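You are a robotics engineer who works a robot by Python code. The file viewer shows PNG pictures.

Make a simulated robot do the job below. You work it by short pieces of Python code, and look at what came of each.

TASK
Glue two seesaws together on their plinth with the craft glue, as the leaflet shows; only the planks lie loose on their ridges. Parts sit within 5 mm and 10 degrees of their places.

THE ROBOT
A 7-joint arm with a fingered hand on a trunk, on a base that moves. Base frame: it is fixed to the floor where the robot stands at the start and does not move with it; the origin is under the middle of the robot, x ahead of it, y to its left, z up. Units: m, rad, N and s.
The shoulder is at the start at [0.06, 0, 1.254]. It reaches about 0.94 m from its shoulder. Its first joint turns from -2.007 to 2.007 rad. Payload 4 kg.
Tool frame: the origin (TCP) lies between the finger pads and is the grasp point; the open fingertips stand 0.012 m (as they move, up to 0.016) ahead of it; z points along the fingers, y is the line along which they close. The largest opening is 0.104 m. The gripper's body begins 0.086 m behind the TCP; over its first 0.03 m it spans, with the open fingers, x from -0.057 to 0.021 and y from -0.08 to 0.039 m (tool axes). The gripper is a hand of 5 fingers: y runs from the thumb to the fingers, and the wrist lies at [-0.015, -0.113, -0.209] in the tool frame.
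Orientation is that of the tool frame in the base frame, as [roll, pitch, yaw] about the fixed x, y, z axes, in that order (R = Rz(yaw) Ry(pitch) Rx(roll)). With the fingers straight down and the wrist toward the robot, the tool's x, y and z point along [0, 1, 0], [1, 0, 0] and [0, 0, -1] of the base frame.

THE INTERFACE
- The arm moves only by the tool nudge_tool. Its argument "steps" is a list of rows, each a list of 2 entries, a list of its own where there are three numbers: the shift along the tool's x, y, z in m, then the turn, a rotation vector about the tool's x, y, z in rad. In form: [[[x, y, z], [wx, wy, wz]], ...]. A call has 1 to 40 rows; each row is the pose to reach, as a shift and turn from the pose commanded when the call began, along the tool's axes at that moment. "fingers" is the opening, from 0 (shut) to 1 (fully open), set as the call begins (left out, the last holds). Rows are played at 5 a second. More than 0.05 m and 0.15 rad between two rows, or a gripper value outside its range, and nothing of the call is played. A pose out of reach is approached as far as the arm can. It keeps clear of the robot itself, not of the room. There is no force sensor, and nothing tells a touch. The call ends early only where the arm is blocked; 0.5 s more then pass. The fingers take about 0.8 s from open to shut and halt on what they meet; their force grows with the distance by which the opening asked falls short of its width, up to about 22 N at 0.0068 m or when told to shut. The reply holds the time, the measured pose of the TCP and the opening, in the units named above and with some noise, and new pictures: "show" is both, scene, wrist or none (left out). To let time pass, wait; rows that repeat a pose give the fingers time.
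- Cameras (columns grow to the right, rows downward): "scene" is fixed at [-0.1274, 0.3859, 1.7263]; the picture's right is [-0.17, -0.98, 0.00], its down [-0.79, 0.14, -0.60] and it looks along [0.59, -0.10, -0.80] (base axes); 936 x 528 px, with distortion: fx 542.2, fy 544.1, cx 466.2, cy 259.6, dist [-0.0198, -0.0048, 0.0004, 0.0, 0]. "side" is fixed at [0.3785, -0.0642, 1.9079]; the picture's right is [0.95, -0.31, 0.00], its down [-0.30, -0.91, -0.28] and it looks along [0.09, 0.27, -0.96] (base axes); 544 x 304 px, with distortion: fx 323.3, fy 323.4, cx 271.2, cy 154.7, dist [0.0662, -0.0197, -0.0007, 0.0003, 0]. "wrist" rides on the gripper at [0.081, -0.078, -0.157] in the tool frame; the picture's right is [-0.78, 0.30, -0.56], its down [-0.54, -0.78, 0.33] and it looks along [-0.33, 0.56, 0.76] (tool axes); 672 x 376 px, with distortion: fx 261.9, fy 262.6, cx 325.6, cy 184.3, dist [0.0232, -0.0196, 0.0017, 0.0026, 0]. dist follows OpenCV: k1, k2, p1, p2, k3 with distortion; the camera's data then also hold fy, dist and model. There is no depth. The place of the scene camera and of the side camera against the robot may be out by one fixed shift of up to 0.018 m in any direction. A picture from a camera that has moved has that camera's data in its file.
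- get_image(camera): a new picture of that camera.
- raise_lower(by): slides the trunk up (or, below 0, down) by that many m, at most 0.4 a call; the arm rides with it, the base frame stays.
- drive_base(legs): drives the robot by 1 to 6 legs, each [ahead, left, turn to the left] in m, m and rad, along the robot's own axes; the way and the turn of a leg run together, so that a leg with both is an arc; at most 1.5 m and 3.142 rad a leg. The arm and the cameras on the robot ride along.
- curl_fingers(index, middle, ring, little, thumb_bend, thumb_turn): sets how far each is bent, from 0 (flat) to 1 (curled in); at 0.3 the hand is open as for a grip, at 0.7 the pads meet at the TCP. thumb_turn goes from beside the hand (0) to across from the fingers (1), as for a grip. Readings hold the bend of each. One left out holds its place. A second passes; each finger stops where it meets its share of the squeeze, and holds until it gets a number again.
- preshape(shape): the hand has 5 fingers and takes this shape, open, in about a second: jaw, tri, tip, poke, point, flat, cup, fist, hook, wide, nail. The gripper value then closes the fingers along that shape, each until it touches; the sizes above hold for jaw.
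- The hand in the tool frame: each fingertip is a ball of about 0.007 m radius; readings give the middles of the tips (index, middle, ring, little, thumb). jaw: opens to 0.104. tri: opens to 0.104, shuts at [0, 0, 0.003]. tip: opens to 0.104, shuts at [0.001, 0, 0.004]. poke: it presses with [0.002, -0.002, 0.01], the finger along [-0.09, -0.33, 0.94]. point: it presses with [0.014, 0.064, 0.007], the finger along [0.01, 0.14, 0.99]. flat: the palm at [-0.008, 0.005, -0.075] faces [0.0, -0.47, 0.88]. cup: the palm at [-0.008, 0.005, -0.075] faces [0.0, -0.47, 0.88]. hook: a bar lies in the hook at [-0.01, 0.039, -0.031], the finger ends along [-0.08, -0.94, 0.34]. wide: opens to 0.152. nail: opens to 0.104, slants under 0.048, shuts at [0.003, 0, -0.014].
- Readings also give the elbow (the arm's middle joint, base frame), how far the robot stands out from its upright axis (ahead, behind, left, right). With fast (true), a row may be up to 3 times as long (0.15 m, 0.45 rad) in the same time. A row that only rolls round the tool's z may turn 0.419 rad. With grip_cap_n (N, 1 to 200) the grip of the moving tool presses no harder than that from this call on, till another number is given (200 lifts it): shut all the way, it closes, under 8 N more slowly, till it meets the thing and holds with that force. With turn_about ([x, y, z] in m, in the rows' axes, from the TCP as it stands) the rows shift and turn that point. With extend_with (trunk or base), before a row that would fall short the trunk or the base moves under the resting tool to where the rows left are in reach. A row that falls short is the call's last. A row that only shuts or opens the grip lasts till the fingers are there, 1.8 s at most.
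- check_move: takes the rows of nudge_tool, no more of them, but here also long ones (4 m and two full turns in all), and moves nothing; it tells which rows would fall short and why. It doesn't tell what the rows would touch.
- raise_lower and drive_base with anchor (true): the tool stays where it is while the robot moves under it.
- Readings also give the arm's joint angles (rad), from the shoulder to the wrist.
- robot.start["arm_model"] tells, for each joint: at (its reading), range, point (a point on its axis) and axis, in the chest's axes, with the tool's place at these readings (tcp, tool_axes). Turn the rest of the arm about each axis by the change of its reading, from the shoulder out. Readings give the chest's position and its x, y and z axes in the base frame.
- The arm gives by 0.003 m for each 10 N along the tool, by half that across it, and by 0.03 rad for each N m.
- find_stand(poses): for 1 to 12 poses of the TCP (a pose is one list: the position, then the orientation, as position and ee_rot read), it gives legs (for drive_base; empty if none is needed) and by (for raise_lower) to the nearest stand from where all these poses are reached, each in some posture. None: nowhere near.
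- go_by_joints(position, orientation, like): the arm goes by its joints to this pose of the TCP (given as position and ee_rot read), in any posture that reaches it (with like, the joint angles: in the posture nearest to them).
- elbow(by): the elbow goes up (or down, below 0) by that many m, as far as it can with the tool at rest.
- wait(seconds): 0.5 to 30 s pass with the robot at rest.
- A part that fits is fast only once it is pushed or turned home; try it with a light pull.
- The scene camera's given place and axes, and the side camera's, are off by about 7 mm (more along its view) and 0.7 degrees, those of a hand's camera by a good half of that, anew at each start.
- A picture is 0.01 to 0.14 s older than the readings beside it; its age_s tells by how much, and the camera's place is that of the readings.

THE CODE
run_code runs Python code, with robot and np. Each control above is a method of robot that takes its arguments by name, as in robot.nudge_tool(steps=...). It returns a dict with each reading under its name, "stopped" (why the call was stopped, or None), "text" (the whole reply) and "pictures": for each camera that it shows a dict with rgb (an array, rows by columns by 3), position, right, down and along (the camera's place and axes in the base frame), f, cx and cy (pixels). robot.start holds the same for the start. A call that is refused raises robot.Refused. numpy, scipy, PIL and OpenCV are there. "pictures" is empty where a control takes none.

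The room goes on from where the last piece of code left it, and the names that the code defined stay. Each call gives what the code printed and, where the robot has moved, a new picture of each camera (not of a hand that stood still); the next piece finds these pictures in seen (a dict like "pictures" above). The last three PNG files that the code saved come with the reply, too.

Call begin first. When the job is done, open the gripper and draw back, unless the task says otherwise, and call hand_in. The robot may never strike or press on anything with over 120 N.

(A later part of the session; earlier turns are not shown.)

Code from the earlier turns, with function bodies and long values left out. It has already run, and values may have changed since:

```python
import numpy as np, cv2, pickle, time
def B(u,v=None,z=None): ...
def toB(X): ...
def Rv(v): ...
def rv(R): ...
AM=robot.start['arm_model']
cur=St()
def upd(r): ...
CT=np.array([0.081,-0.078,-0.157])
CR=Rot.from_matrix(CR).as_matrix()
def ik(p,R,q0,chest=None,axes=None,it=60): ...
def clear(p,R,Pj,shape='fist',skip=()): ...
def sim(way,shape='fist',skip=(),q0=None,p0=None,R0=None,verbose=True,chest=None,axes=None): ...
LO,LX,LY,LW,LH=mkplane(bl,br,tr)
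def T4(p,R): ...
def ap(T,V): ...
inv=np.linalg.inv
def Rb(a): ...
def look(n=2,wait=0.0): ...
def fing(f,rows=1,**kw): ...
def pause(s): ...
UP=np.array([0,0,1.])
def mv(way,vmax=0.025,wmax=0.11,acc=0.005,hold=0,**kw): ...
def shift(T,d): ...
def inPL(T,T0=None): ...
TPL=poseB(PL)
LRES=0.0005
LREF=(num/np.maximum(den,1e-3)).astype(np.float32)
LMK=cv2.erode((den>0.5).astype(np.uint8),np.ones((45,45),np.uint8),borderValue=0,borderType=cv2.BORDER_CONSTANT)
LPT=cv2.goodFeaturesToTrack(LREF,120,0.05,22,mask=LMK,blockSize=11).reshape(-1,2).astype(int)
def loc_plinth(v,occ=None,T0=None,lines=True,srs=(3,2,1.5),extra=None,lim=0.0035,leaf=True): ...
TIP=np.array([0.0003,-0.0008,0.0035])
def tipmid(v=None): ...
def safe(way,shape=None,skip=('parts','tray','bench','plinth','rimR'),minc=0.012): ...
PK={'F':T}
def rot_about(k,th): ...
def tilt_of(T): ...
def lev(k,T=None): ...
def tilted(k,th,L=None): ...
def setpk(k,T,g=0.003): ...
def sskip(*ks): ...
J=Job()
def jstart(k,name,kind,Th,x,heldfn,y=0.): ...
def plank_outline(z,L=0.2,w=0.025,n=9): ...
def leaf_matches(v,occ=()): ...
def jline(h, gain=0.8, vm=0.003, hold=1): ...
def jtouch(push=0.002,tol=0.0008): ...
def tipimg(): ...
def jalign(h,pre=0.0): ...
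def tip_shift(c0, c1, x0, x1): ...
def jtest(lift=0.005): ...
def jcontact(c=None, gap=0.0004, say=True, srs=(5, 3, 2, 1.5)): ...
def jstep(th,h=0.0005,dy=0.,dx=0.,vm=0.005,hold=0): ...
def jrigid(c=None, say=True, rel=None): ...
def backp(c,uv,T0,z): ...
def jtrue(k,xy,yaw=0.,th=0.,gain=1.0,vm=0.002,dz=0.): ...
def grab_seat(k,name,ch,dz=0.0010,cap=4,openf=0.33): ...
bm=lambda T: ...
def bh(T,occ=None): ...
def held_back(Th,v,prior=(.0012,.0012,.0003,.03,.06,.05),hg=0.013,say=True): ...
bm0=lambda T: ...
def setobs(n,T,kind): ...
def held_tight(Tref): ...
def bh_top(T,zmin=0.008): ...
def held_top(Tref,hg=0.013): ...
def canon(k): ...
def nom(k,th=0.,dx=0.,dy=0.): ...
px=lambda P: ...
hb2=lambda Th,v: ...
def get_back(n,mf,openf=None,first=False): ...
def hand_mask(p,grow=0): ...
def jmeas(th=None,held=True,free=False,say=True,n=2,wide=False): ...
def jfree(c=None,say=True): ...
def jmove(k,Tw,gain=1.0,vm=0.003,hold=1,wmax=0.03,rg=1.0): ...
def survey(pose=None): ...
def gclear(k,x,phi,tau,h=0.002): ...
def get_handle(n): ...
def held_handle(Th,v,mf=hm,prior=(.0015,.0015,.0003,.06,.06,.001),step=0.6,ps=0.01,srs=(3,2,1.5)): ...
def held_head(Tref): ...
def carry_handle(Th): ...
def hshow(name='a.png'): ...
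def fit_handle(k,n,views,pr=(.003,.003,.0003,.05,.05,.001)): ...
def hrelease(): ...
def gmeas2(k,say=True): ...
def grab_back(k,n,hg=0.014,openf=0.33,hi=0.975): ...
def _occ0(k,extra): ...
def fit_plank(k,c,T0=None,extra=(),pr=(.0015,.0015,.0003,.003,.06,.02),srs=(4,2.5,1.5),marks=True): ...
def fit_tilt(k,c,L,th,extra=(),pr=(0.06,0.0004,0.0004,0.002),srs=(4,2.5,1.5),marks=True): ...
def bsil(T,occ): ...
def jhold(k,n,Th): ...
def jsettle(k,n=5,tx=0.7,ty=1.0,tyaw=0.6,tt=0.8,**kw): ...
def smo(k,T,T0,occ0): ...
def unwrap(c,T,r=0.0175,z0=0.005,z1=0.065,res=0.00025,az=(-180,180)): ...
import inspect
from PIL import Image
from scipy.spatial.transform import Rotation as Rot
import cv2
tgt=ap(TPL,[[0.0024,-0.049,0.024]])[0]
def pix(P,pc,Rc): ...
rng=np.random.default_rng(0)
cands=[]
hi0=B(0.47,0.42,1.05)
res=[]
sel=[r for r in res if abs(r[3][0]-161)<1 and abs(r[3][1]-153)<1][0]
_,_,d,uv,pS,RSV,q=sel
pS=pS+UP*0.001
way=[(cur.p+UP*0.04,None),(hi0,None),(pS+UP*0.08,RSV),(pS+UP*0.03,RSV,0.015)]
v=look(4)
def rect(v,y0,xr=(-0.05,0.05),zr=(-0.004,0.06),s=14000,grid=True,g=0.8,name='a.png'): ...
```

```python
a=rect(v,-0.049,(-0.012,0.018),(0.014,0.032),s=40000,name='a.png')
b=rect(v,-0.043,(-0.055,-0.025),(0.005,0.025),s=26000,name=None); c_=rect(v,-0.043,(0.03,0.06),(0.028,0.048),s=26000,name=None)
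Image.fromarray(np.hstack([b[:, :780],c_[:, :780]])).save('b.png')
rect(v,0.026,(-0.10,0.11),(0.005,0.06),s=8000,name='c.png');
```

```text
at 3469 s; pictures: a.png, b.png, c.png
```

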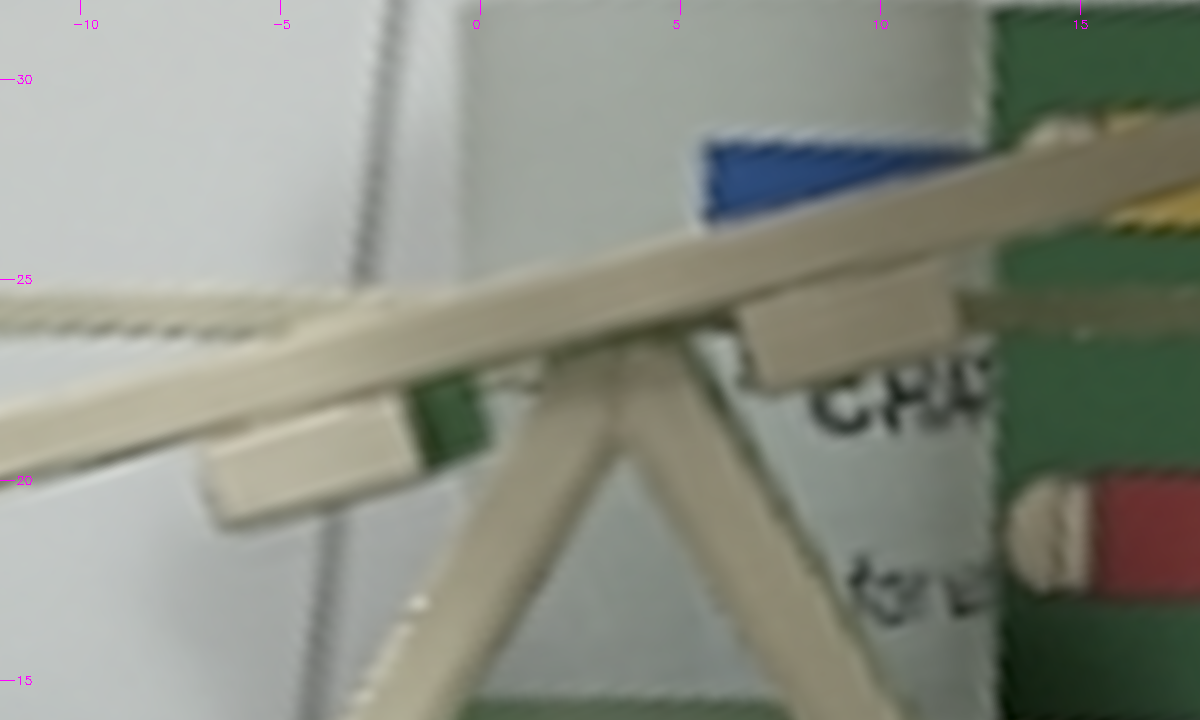

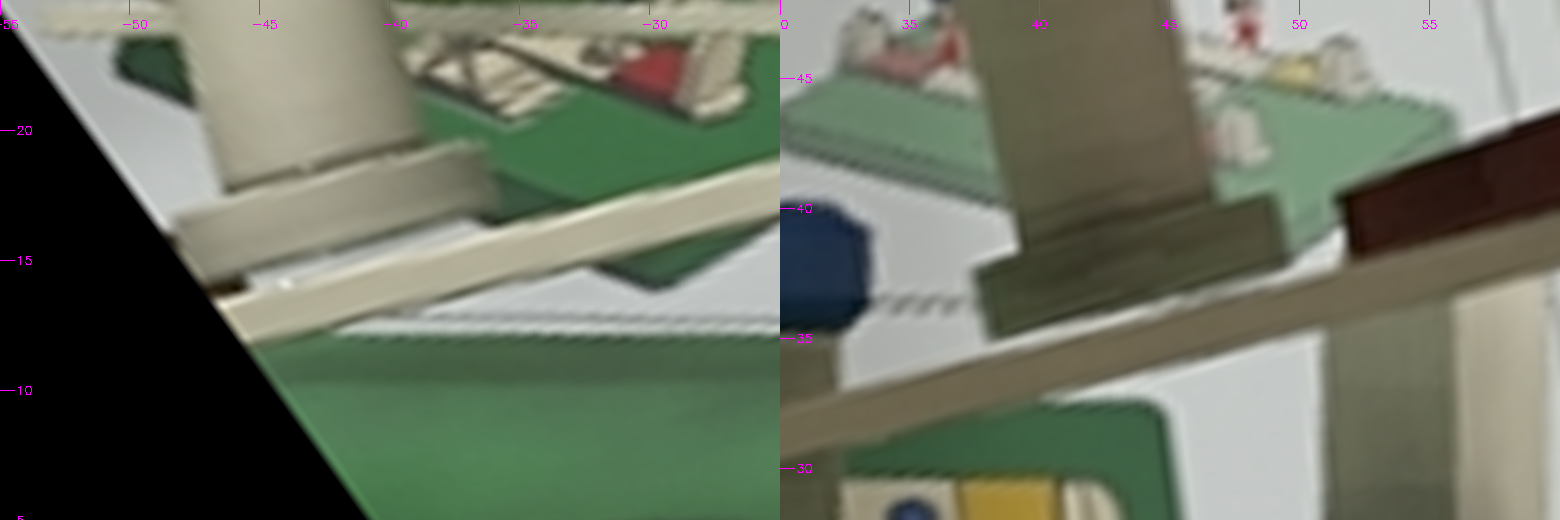

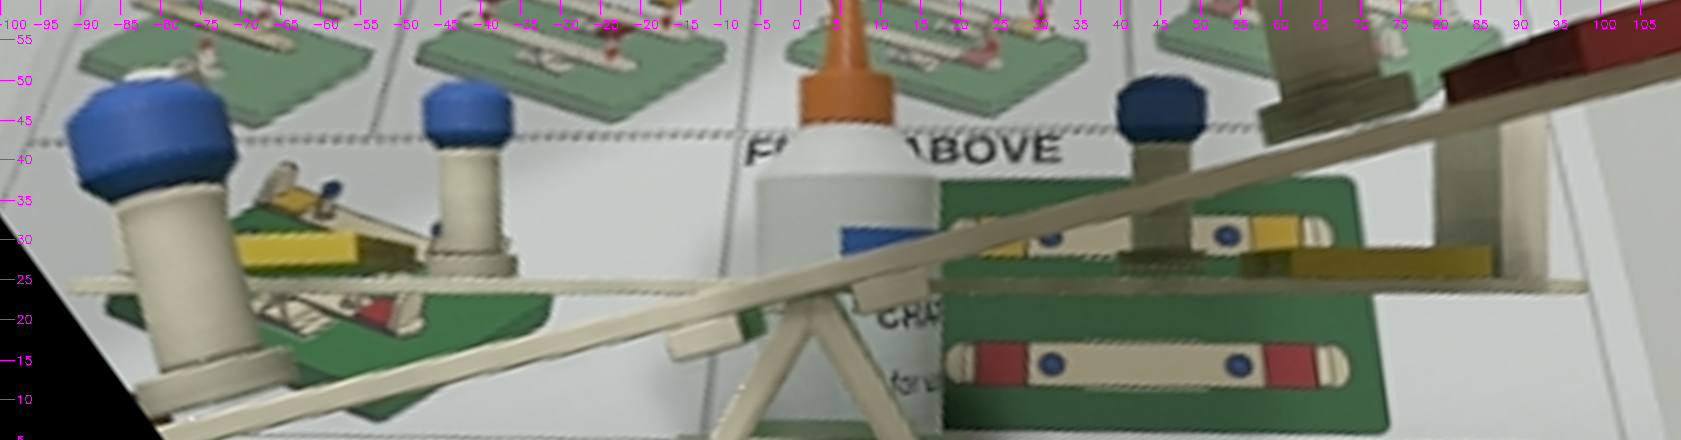

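```python
print(inPL(lev('N')))
p2=pS+TPL[:3,0]*0.035-UP*0.002-TPL[:3,1]*0.005
way=[(p2,RSV,0.01)]; safe(way,'nail',skip=('parts',),minc=0.012); mv(way); v=look(4); vS2=v
print(np.round(ap(inv(TPL),[v['position']])*1000,1))
rect(v,0.026,(-0.014,0.021),(0.012,0.033),s=40000,name='a.png')
rect(v,-0.043,(-0.01,0.12),(0.0,0.085),s=11000,name='b.png');
```

```text
[0.7, -36.8, 26.1, -0.9, 0.0, 0.0]
clear {'bench': 0.02, 'plinth': 0.051, 'sF_B3': 0.074, 'sF_H3': 0.078, 'sN_plank': 0.049, 'sN_R2': 0.046, 'sN_B4': 0.023, 'sN_H1': 0.036, 'sN_H2': 0.078} err 0.0001 jm [0.97 1.27 2.31 1.17 1.6  0.53 1.79] q [ 0.98  1.44  0.24  1.41 -1.26 -1.48 -1.15]
[[  41.7 -155.4   21.9]]
at 3471 s; pictures: scene, wrist, side, a.png, b.png
```

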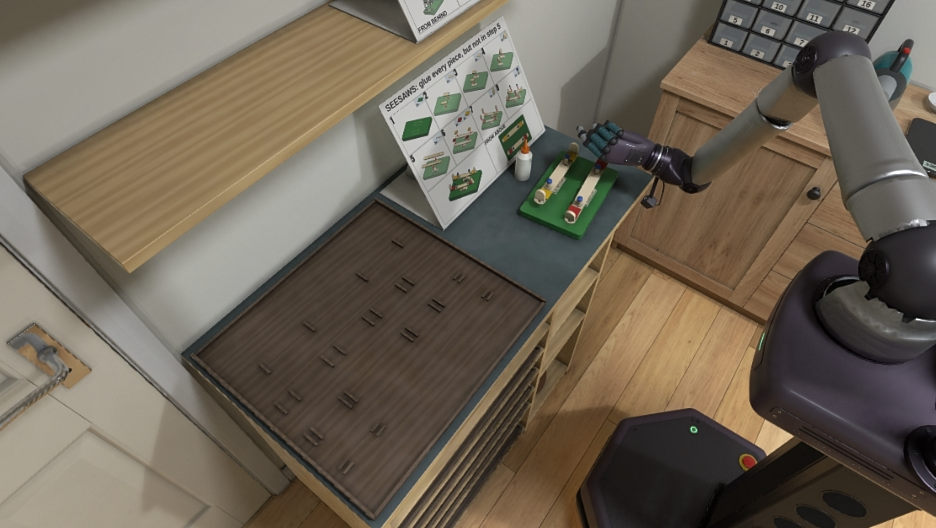

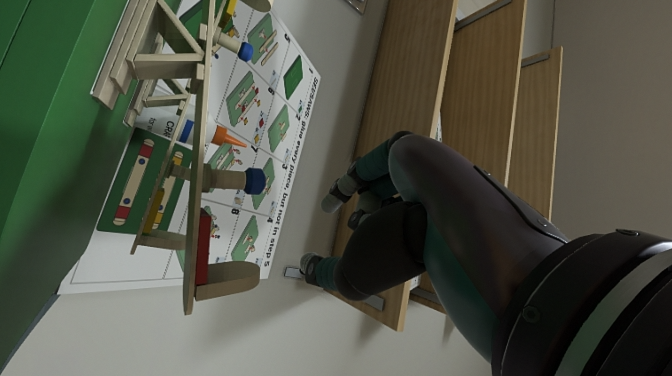

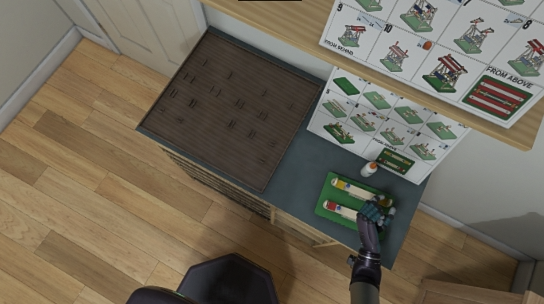

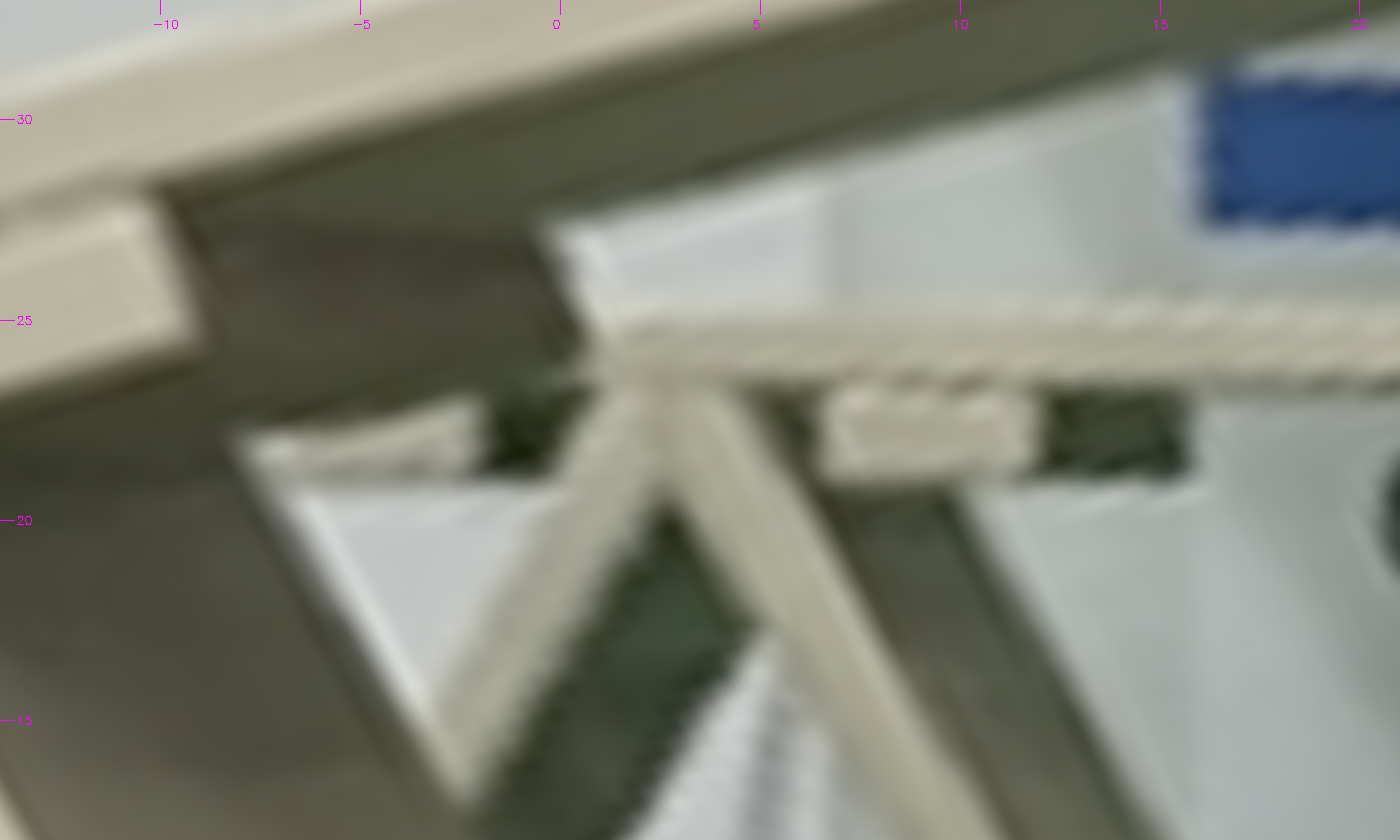

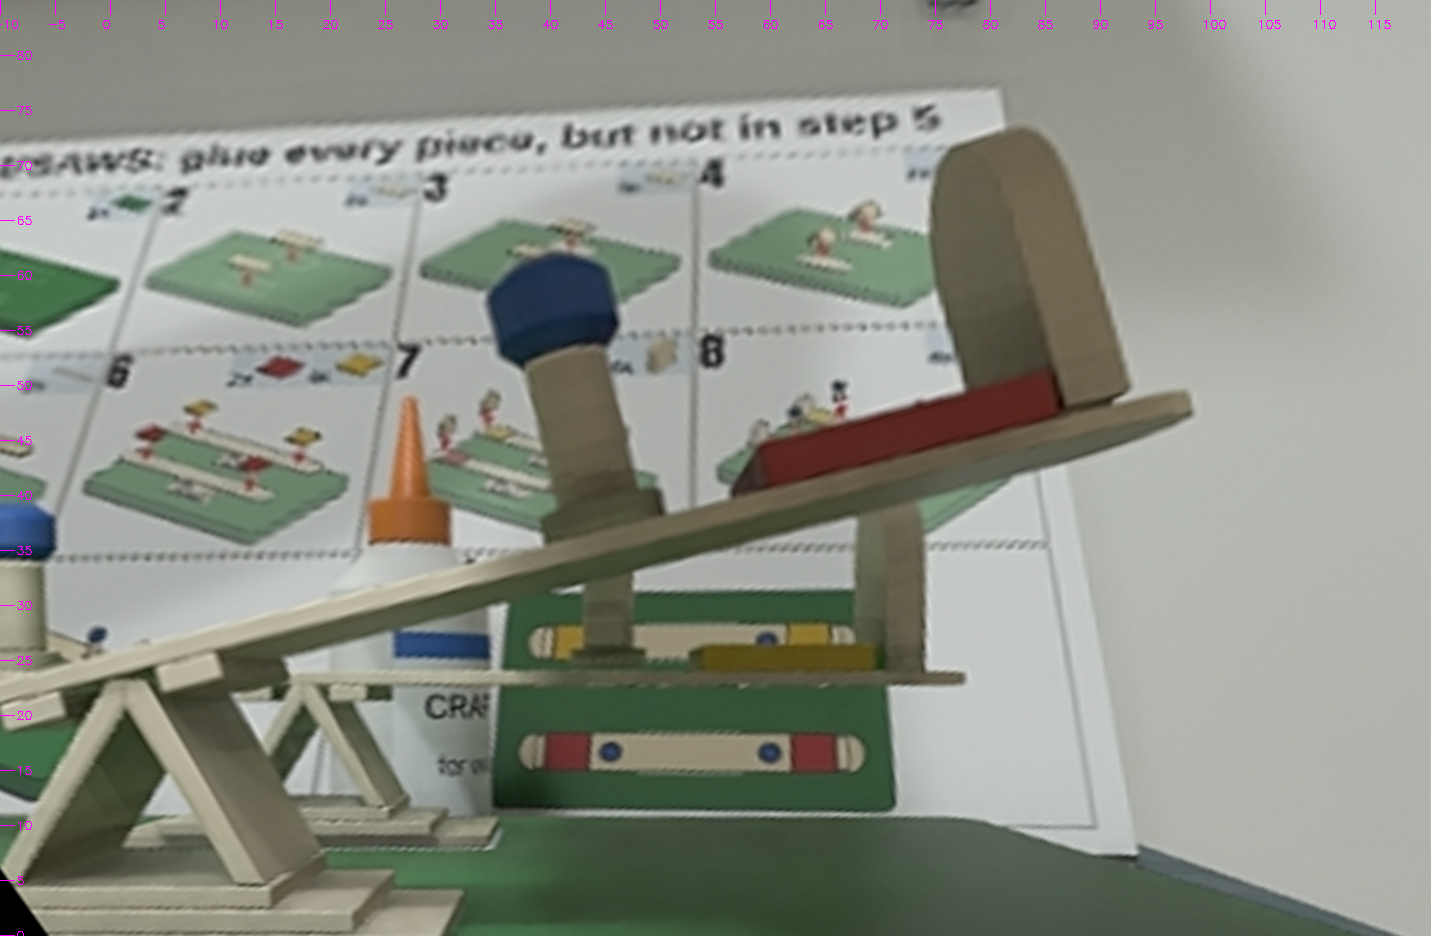

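```python
way=[(cur.p+UP*0.08,None,0.015),(hi0,Rb(96.4)),(B(0.55,0.48,1.0),Rb(96.4))]
safe(way,'nail',skip=('parts',),minc=0.012); mv(way,vmax=0.028,wmax=0.13)
Th=grab_back('N','B4'); c0=grab_back.c; PK0=PK['N'].copy()
print(np.round(Th[:3,3]*1000,1))
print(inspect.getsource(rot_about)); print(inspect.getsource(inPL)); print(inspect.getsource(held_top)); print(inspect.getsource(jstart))
```

```text
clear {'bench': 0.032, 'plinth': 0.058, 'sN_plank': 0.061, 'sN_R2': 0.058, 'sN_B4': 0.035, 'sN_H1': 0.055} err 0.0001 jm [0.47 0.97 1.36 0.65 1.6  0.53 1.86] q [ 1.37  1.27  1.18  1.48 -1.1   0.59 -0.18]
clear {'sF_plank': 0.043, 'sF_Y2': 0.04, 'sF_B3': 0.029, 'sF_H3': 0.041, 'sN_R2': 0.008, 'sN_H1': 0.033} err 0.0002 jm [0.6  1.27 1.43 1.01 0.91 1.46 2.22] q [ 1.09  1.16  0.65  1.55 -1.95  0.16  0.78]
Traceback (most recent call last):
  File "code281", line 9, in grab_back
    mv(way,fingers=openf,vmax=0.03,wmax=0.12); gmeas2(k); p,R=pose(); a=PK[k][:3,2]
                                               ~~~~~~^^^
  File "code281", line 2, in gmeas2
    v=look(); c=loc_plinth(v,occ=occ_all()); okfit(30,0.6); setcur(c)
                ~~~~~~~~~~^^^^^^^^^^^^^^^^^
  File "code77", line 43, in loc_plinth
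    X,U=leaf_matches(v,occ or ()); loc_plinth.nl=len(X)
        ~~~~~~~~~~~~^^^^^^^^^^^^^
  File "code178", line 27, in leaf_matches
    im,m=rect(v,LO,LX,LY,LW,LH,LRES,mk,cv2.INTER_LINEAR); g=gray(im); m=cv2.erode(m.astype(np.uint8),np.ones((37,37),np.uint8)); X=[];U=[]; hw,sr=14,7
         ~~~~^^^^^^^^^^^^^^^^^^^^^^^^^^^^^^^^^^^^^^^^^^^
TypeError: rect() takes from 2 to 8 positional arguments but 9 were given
at 3480 s; pictures: scene, wrist, side
```

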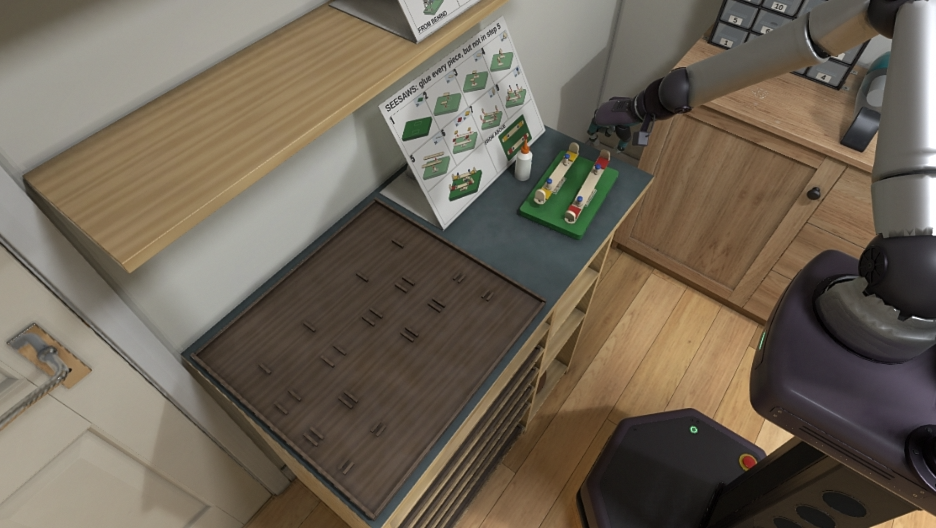

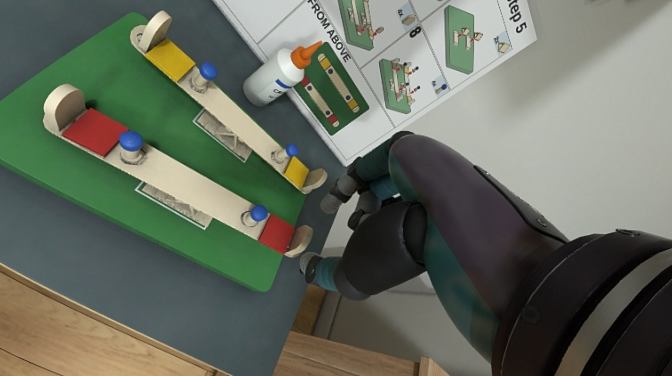

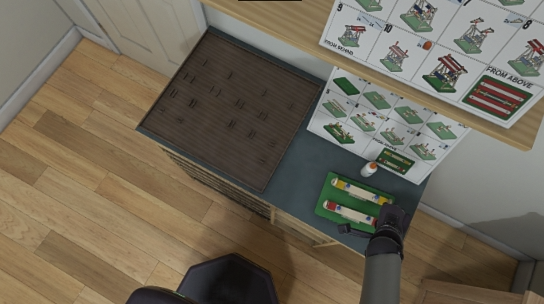

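```python
siderect=rect
import linecache, types, gc
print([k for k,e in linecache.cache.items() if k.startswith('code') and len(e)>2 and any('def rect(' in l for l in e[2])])
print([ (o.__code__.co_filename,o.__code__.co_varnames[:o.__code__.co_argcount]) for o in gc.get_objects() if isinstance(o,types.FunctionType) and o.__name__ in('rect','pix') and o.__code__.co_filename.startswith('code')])
mine={'rect','pix','tgt','res','sel','a','b','d','q','lo','hi','rng','cands','Rot','p','R','Rc','pc','uv','z','e','m','j','T1','hov','pk','ph','Tg','Tb','Rp','Th0','Th2','z0','p2','pS','hi0','x','s','n','f','im','r','c_','jm','it','way2'}
import dis
def globs(co):
    s={i.argval for i in dis.get_instructions(co) if i.opname=='LOAD_GLOBAL'}
    for c__ in co.co_consts:
        if isinstance(c__,types.CodeType): s|=globs(c__)
    return s
for k_,o in list(globals().items()):
    if isinstance(o,types.FunctionType) and o.__code__.co_filename.startswith('code'):
        g_=globs(o.__code__)&mine
        if g_: print(k_,g_)
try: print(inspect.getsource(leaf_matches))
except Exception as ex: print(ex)
print(LO,LX,LY,LW,LH,LRES,LREF.shape,type(LMK),type(LPT))
```

```text
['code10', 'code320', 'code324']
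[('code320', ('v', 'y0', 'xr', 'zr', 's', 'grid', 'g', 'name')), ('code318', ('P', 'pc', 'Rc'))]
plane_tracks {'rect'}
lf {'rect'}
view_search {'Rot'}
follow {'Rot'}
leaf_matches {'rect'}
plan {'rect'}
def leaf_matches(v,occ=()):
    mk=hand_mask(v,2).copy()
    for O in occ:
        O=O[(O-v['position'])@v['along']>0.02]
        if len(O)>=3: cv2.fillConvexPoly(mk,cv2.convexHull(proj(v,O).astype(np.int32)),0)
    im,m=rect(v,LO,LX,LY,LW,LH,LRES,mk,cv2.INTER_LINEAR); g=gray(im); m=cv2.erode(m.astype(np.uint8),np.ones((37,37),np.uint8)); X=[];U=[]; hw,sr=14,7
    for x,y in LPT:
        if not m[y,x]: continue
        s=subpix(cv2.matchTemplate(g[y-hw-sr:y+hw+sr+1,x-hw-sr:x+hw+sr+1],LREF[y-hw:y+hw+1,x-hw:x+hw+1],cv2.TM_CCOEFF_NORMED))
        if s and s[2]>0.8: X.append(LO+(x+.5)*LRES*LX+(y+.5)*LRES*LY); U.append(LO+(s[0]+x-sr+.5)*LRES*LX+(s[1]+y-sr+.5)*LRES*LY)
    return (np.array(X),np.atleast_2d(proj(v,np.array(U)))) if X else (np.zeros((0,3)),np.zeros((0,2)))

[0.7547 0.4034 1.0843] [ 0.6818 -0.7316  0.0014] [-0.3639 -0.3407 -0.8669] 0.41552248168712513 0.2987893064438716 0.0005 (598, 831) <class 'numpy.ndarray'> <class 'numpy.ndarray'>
at 3480 s; pictures: none, as the robot has not moved
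```

```python
import ast
src=''.join(linecache.cache['code10'][2])
for node in ast.parse(src).body:
    if isinstance(node,ast.FunctionDef) and node.name=='rect':
        s_=ast.get_source_segment(src,node); print(s_); exec(s_,globals())
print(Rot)
c=gmeas2('N'); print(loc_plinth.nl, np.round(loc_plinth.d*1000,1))
```

```text
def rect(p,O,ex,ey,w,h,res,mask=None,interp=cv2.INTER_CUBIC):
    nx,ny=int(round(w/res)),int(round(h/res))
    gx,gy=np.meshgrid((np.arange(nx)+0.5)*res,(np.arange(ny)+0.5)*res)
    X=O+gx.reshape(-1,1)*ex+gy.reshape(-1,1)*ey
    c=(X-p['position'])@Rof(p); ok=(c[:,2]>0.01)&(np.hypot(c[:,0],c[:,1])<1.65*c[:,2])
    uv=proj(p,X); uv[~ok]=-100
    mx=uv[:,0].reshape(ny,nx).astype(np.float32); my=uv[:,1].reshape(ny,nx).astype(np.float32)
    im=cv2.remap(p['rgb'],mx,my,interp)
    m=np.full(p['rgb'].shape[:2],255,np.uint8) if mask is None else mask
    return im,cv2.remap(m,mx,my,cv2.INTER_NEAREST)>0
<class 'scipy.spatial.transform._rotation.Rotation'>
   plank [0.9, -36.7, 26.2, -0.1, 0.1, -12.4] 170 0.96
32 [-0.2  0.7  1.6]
at 3480 s; pictures: none, as the robot has not moved
```

```python
Th=grab_back('N','B4'); c0=grab_back.c; PK0=PK['N'].copy()
print(np.round(Th[:3,3]*1000,1))
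```

```text
clear {'sF_plank': 0.04, 'sF_Y2': 0.038, 'sF_B3': 0.026, 'sF_H3': 0.04, 'sN_R2': 0.008, 'sN_H1': 0.033} err 0.0001 jm [0.79 1.31 1.78 1.04 1.38 1.77 2.57] q [ 1.03  1.13  0.55  1.52 -1.48  0.06  0.38]
   plank [1.3, -36.7, 26.2, 0.0, 0.1, -11.9] 170 0.96
   plank [1.4, -36.6, 26.2, 0.2, 0.1, -11.8] 183 0.94
   plank [0.8, -36.6, 26.1, -0.1, 0.1, -12.7] 195 0.96
   plank [0.9, -36.5, 26.2, 0.0, 0.1, -12.3] 196 0.95
at [ 0.5  0.8 -1.8]
   plank [1.0, -36.6, 26.2, -0.1, 0.1, -12.5] 210 0.97
at [0.  0.3 0.7]
[ 0.3 -1.2 16.8]
at 3486 s; pictures: scene, wrist, side
```

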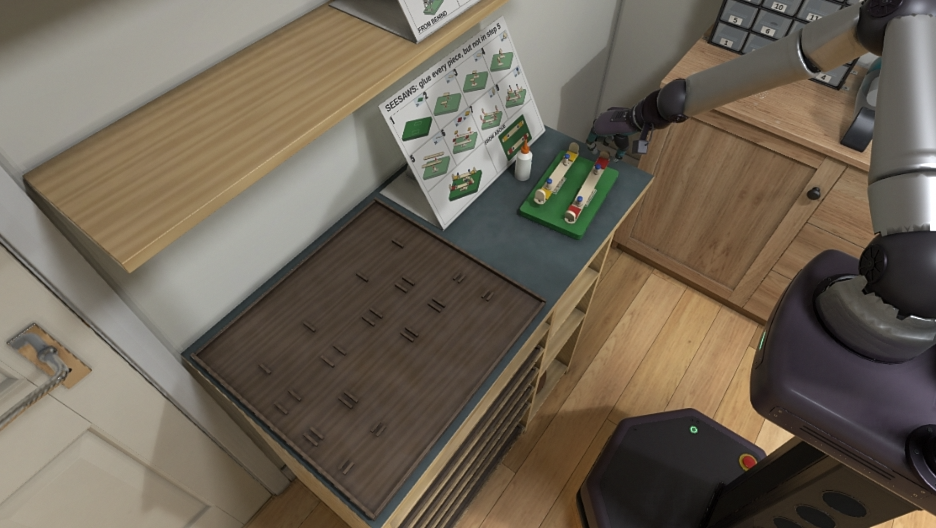

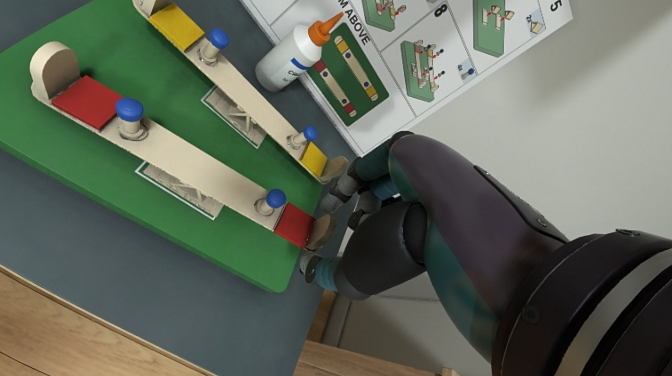

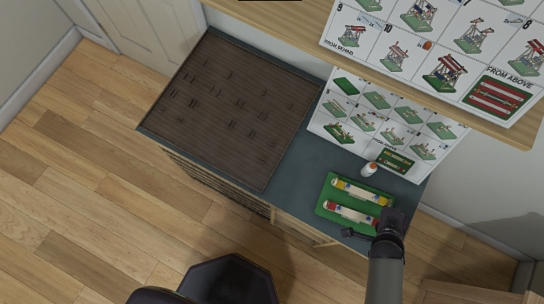

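```python
fing(0,grip_cap_n=3); print('w',cur.w)
v=look(); Th[1,3]=tipmid(v)[1]
jhold('N','B4',Th); jmeas(); 
def pinchPL(c): return np.round(ap(inv(TPL)@c['T'],[TIP])[0]*1000,2)
Ttrue=tilted('N',np.radians(-13.9),shift(TPL,[0.00125,-0.0366,0.0261])); print(inPL(Ttrue))
pin=ap(inv(Ttrue)@c0['T'],[TIP])[0]; print('pinch in plank',np.round(pin*1000,2),'now',pinchPL(J.c),'level+centred would be',np.round(ap(shift(np.eye(4),[0.00245,-0.0366,0.0261]),[pin])[0]*1000,2))
def jgo(th,dx,dy=0.0003,gain=1.0,vm=0.003,rg=1.0):
    k='N'; Tw=nom(k,th,dx=dx,dy=dy); Tn=PK[k]; Pp=ap(Tn@J.rel,[[0,0,0]])[0]; Pw=ap(Tw@J.rel,[[0,0,0]])[0]; w=rv(Tn[:3,:3].T@Tw[:3,:3]); w[0]=0; w[1]*=rg; Rw=Rv(Tn[:3,:3]@w*gain)
    T=T4(Pp+(Pw-Pp)*gain-Rw@Pp,Rw)@T4(cur.p,cur.R); way=[(T[:3,3],T[:3,:3],vm)]; safe(way,skip=sskip(k),minc=0.0); mv(way,hold=1,wmax=0.03)
    J.L=lev(k,Tw); setpk(k,Tw); jmeas(th=tilt_of(Tw),wide=True); print('   pinch',pinchPL(J.c))
jgo(-5,0.0003)
```

```text
w 0.0158
held foot [ 0.4 -0.9 16.8] [-0.4 -0.9 -0.2] 44 0.12 0.98 tips [-0.1 -2.2  4.3]
   t 3487.5 plank [0.7, -37.4, 26.6, 0.1, 0.1, -12.3] (188, 0.97) part err [0.1, 0.8, -0.7, -0.3, -0.2, -1.1]
[0.7, -36.6, 26.1, 0.0, 0.1, -13.9]
pinch in plank [88.99 -0.22 11.05] now [ 84.56 -36.8   57.79] level+centred would be [ 91.44 -36.82  37.15]
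clear {'sF_plank': 0.032, 'sF_Y2': 0.031, 'sF_B3': 0.02, 'sF_H3': 0.039} err 0.0 jm [0.7  1.34 1.64 1.15 1.42 1.68 2.76] q [ 1.26  1.37  0.93  1.42 -1.25  0.33 -0.11]
held foot [ 1.1 -2.  16.8] [-0.3 -1.  -0.3] 37 0.36 0.76 tips [-0.5 -2.5  4.2]
   t 3499.8 plank [3.1, -34.7, 26.6, -0.6, 0.0, -4.2] (188, 0.98) part err [-0.8, -0.5, -0.4, -0.1, -0.1, -2.0]
   pinch [ 90.06 -35.33  45.94]
at 3501 s; pictures: scene, wrist, side
```

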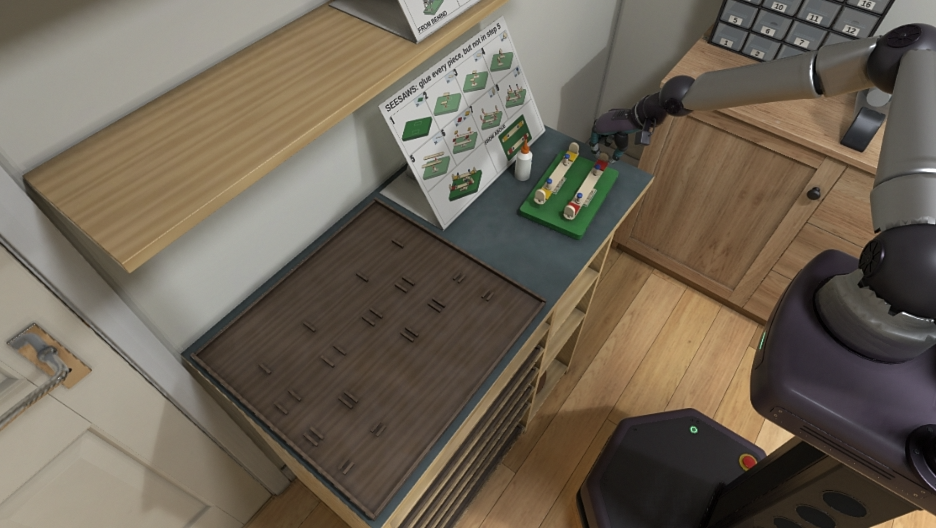

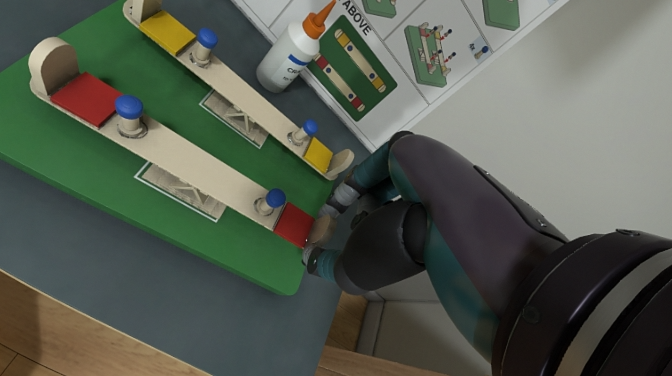

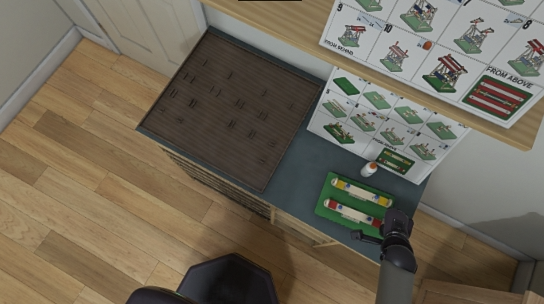

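```python
jgo(1.0,0.0008,gain=0.8,vm=0.002)
for i in range(4):
    x=inPL(PK['N'])
    if abs(x[0]-2.9)<0.35 and abs(x[1]+36.6)<0.9 and abs(x[5]-1.3)<0.4 and abs(x[3])<0.8: print('ok'); break
    jgo(1.3,0.0009,gain=0.6,vm=0.0015)
jfree()
```

```text
clear {'sF_plank': 0.029, 'sF_Y2': 0.027, 'sF_B3': 0.019, 'sF_H3': 0.04} err 0.0002 jm [0.65 1.24 1.54 1.25 1.63 1.58 2.75] q [ 1.3   1.46  1.03  1.36 -1.17  0.43 -0.26]
held foot [ 0.8 -1.4 16.8] [-0.3 -0.2 -0.2] 47 0.16 0.91 tips [ 0.1 -2.   4. ]
   t 3510.8 plank [2.8, -38.2, 26.5, 1.2, -0.0, 0.9] (203, 0.94) part err [-0.4, -0.5, 1.3, -1.0, 0.1, -2.3]
   pinch [ 91.1  -36.7   39.75]
clear {'sF_plank': 0.029, 'sF_Y2': 0.028, 'sF_B3': 0.02, 'sF_H3': 0.042} err 0.0001 jm [0.65 1.25 1.54 1.29 1.69 1.59 2.75] q [ 1.3   1.46  1.02  1.36 -1.17  0.42 -0.25]
held foot [ 0.9 -1.6 16.8] [-0.3 -0.  -0.1] 47 0.22 0.91 tips [ 0.1 -2.   4. ]
   t 3515.0 plank [2.7, -37.6, 26.5, 0.3, -0.0, 0.6] (197, 0.96) part err [-0.5, -0.1, 0.2, -1.0, 0.2, -1.7]
   pinch [ 91.04 -36.88  39.11]
clear {'sF_plank': 0.029, 'sF_Y2': 0.027, 'sF_B3': 0.02, 'sF_H3': 0.042} err 0.0 jm [0.65 1.24 1.55 1.29 1.7  1.59 2.76] q [ 1.3   1.46  1.02  1.36 -1.17  0.42 -0.24]
held foot [ 0.8 -1.4 16.8] [-0.3  0.2 -0.1] 47 0.16 0.96 tips [ 0.1 -2.   4. ]
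   t 3519.0 plank [3.1, -37.3, 26.3, -0.1, -0.1, 1.5] (193, 0.97) part err [-0.1, 0.3, -0.4, -0.6, 0.1, -2.0]
   pinch [ 91.73 -36.94  36.79]
ok
   free: plank [3.2, -37.5, 26.9, -0.3, -0.5, 1.0] 192 0.99 err [-0.2, 0.9, -1.8, -0.4, 0.5, -1.5] tip z 23.1
at 3520 s; pictures: scene, wrist, side
```

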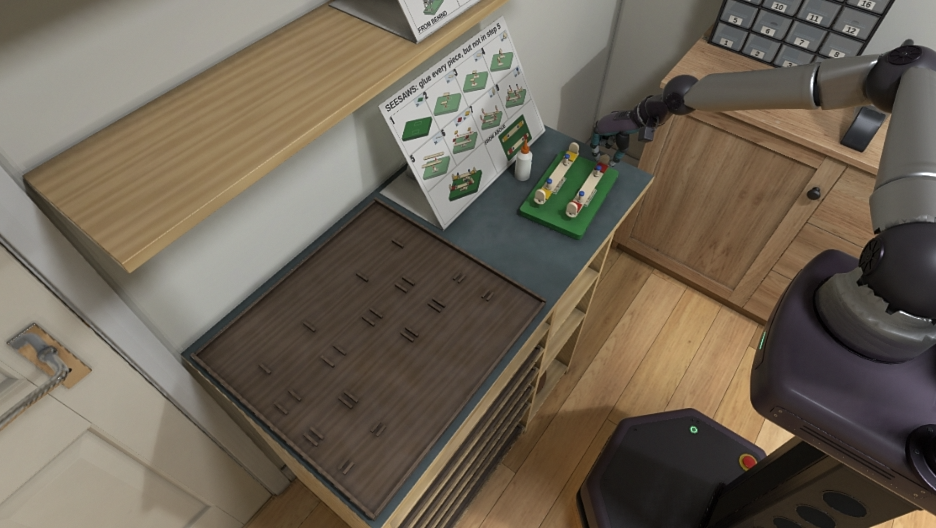

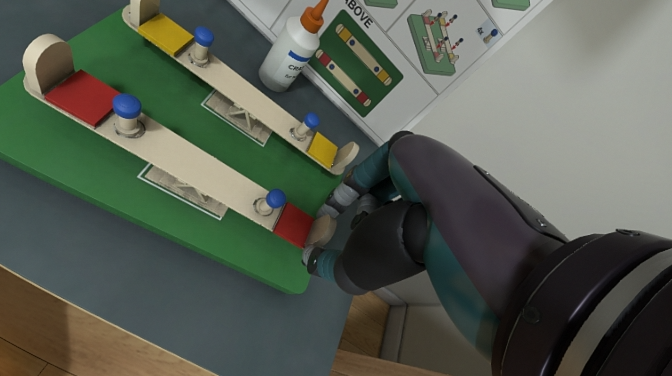

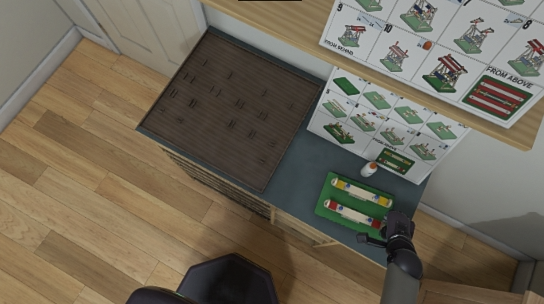

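```python
fing(0,grip_cap_n=1); pause(0.6) if callable(globals().get('pause')) else None
print('w',cur.w); c=gmeas2('N')
fing(0.245); print('w',cur.w); c=gmeas2('N'); upd(robot.wait(seconds=1.5)); c=gmeas2('N')
```

```text
w 0.0162
   plank [2.5, -37.2, 26.1, -1.0, 0.0, -0.4] 209 0.95
w 0.0244
   plank [3.3, -36.7, 26.1, -0.1, -0.0, 2.1] 207 0.97
   plank [3.4, -36.7, 26.1, 0.1, -0.0, 2.2] 203 0.96
at 3534 s; pictures: scene, wrist, side
```

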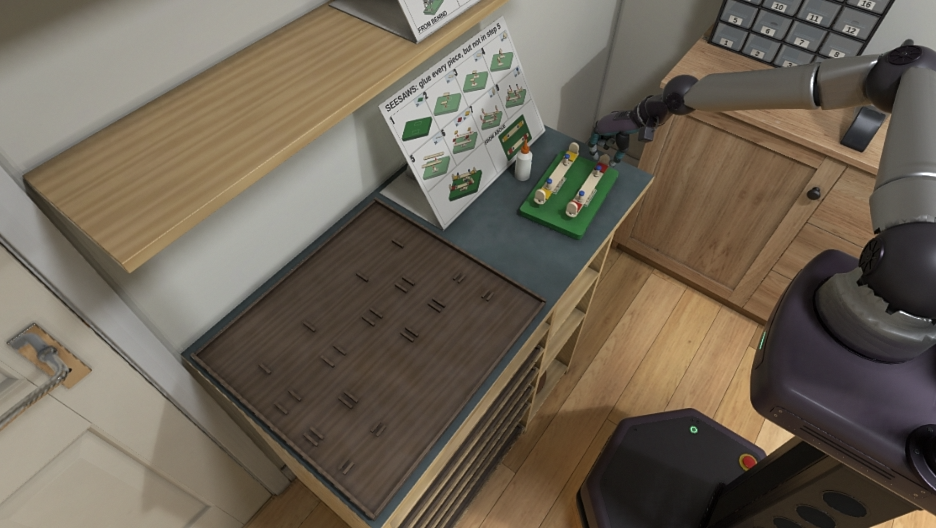

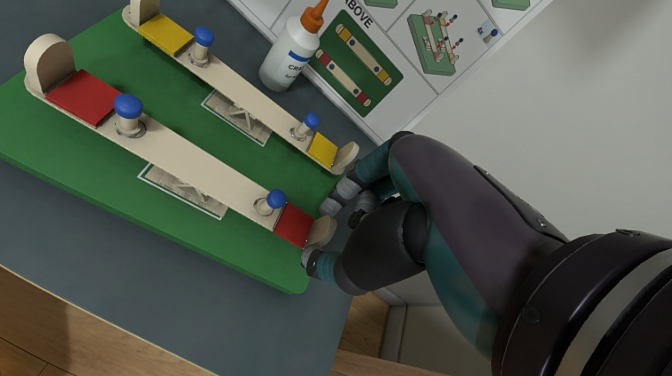

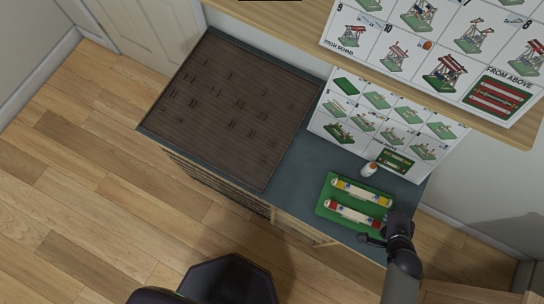

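```python
fing(0.33); c=gmeas2('N'); upd(robot.wait(seconds=2)); c=gmeas2('N')
x=inPL(PK['N']); assert abs(x[5])<4
mv([(cur.p+UP*0.012,None,0.004),(cur.p+UP*0.05,None,0.012)]); c=gmeas2('N')
c=survey()
```

```text
plank [3.4, -36.7, 26.1, 0.1, -0.0, 2.2] 206 0.97
   plank [3.3, -36.7, 26.1, 0.0, -0.0, 2.0] 210 0.95
   plank [2.9, -36.8, 26.1, -0.1, -0.0, 2.3] 156 0.98
clear {'bottle': 0.065, 'sF_plank': 0.078, 'sF_Y2': 0.074, 'sF_B3': 0.052, 'sF_H3': 0.054, 'sN_R2': 0.078, 'sN_B4': 0.055, 'sN_H1': 0.058} err 0.0 jm [0.61 1.35 1.46 1.24 1.75 1.46 2.77] q [ 1.19  1.35  1.1   1.31 -1.11  0.55 -0.17]
fix [0.3 0.1 1.2]
N [1.9, -36.8, 26.7, -0.8, -0.1, 0.8] 182 0.76
F [0.2, 38.6, 26.5, -1.3, 0.0, -1.2] 118 0.97
at 3544 s; pictures: scene, wrist, side
```

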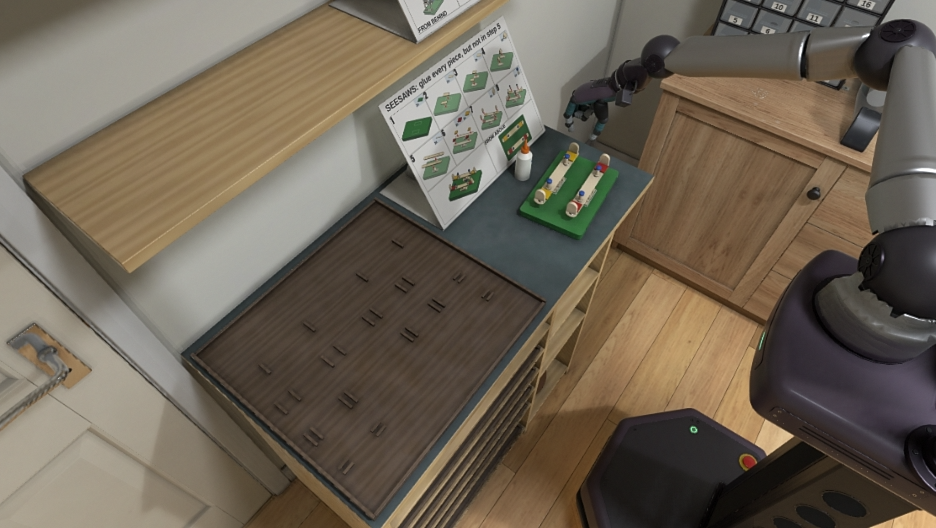

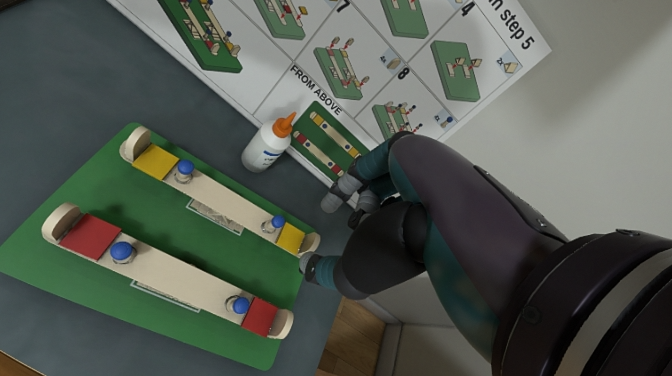

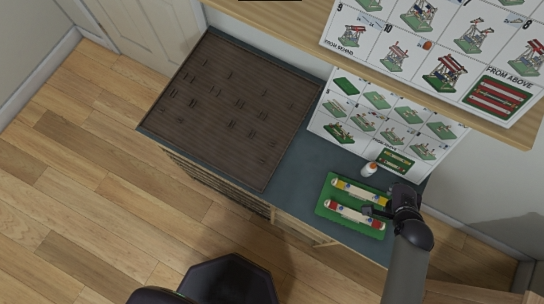

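```python
way=[(cur.p+UP*0.04,None),(hi0,None),(pS+UP*0.08,RSV),(pS+UP*0.03,RSV,0.015),(pS,RSV,0.01)]
safe(way,'nail',skip=('parts',),minc=0.015); mv(way,vmax=0.028,wmax=0.13); vA=look(4)
print(np.round(ap(inv(TPL),[vA['position']])*1000,1))
siderect(vA,-0.049,(-0.012,0.018),(0.014,0.032),s=40000,name='a.png')
pL=pS-TPL[:3,0]*0.075-TPL[:3,1]*0.02; pR=pS+TPL[:3,0]*0.04-TPL[:3,1]*0.02
way=[(pL,RSV,0.015)]; safe(way,'nail',skip=('parts',),minc=0.012); mv(way); vL=look(4)
way=[(pR,RSV,0.015)]; safe(way,'nail',skip=('parts',),minc=0.012); mv(way); vR=look(4)
siderect(vL,-0.043,(-0.115,0.03),(-0.004,0.062),s=11000,name='b.png')
siderect(vR,-0.043,(-0.03,0.115),(-0.004,0.062),s=11000,name='c.png');
```

```text
clear {'bench': 0.022, 'plinth': 0.049, 'sN_plank': 0.072, 'sN_R2': 0.071, 'sN_B4': 0.06, 'sN_B1': 0.073, 'sN_H1': 0.048, 'sN_H2': 0.066, 'sF_B3': 0.078, 'sF_H3': 0.077} err 0.0002 jm [0.47 0.93 1.37 0.61 1.57 0.42 1.81] q [ 0.84  1.4   0.12  1.51 -1.1  -1.58 -1.19]
[[   5.  -149.7   23.2]]
clear {'bench': 0.022, 'plinth': 0.051, 'sN_plank': 0.071, 'sN_R2': 0.074, 'sN_R1': 0.075, 'sN_B4': 0.068, 'sN_B1': 0.065, 'sN_H1': 0.049, 'sN_H2': 0.055, 'sF_H3': 0.079} err 0.0002 jm [1.11 1.31 2.4  0.93 1.76 0.37 1.61] q [ 0.81  1.37  0.16  1.73 -1.07 -1.63 -1.39]
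clear {'bench': 0.029, 'plinth': 0.068, 'sN_plank': 0.076, 'sN_R2': 0.072, 'sN_R1': 0.079, 'sN_B4': 0.051, 'sN_B1': 0.071, 'sN_H1': 0.056, 'sN_H2': 0.057} err 0.0 jm [1.05 1.3  2.41 0.96 1.7  0.38 1.64] q [ 0.91  1.41  0.09  1.44 -1.16 -1.6  -1.11]
at 3556 s; pictures: scene, wrist, side, a.png, b.png, c.png
```

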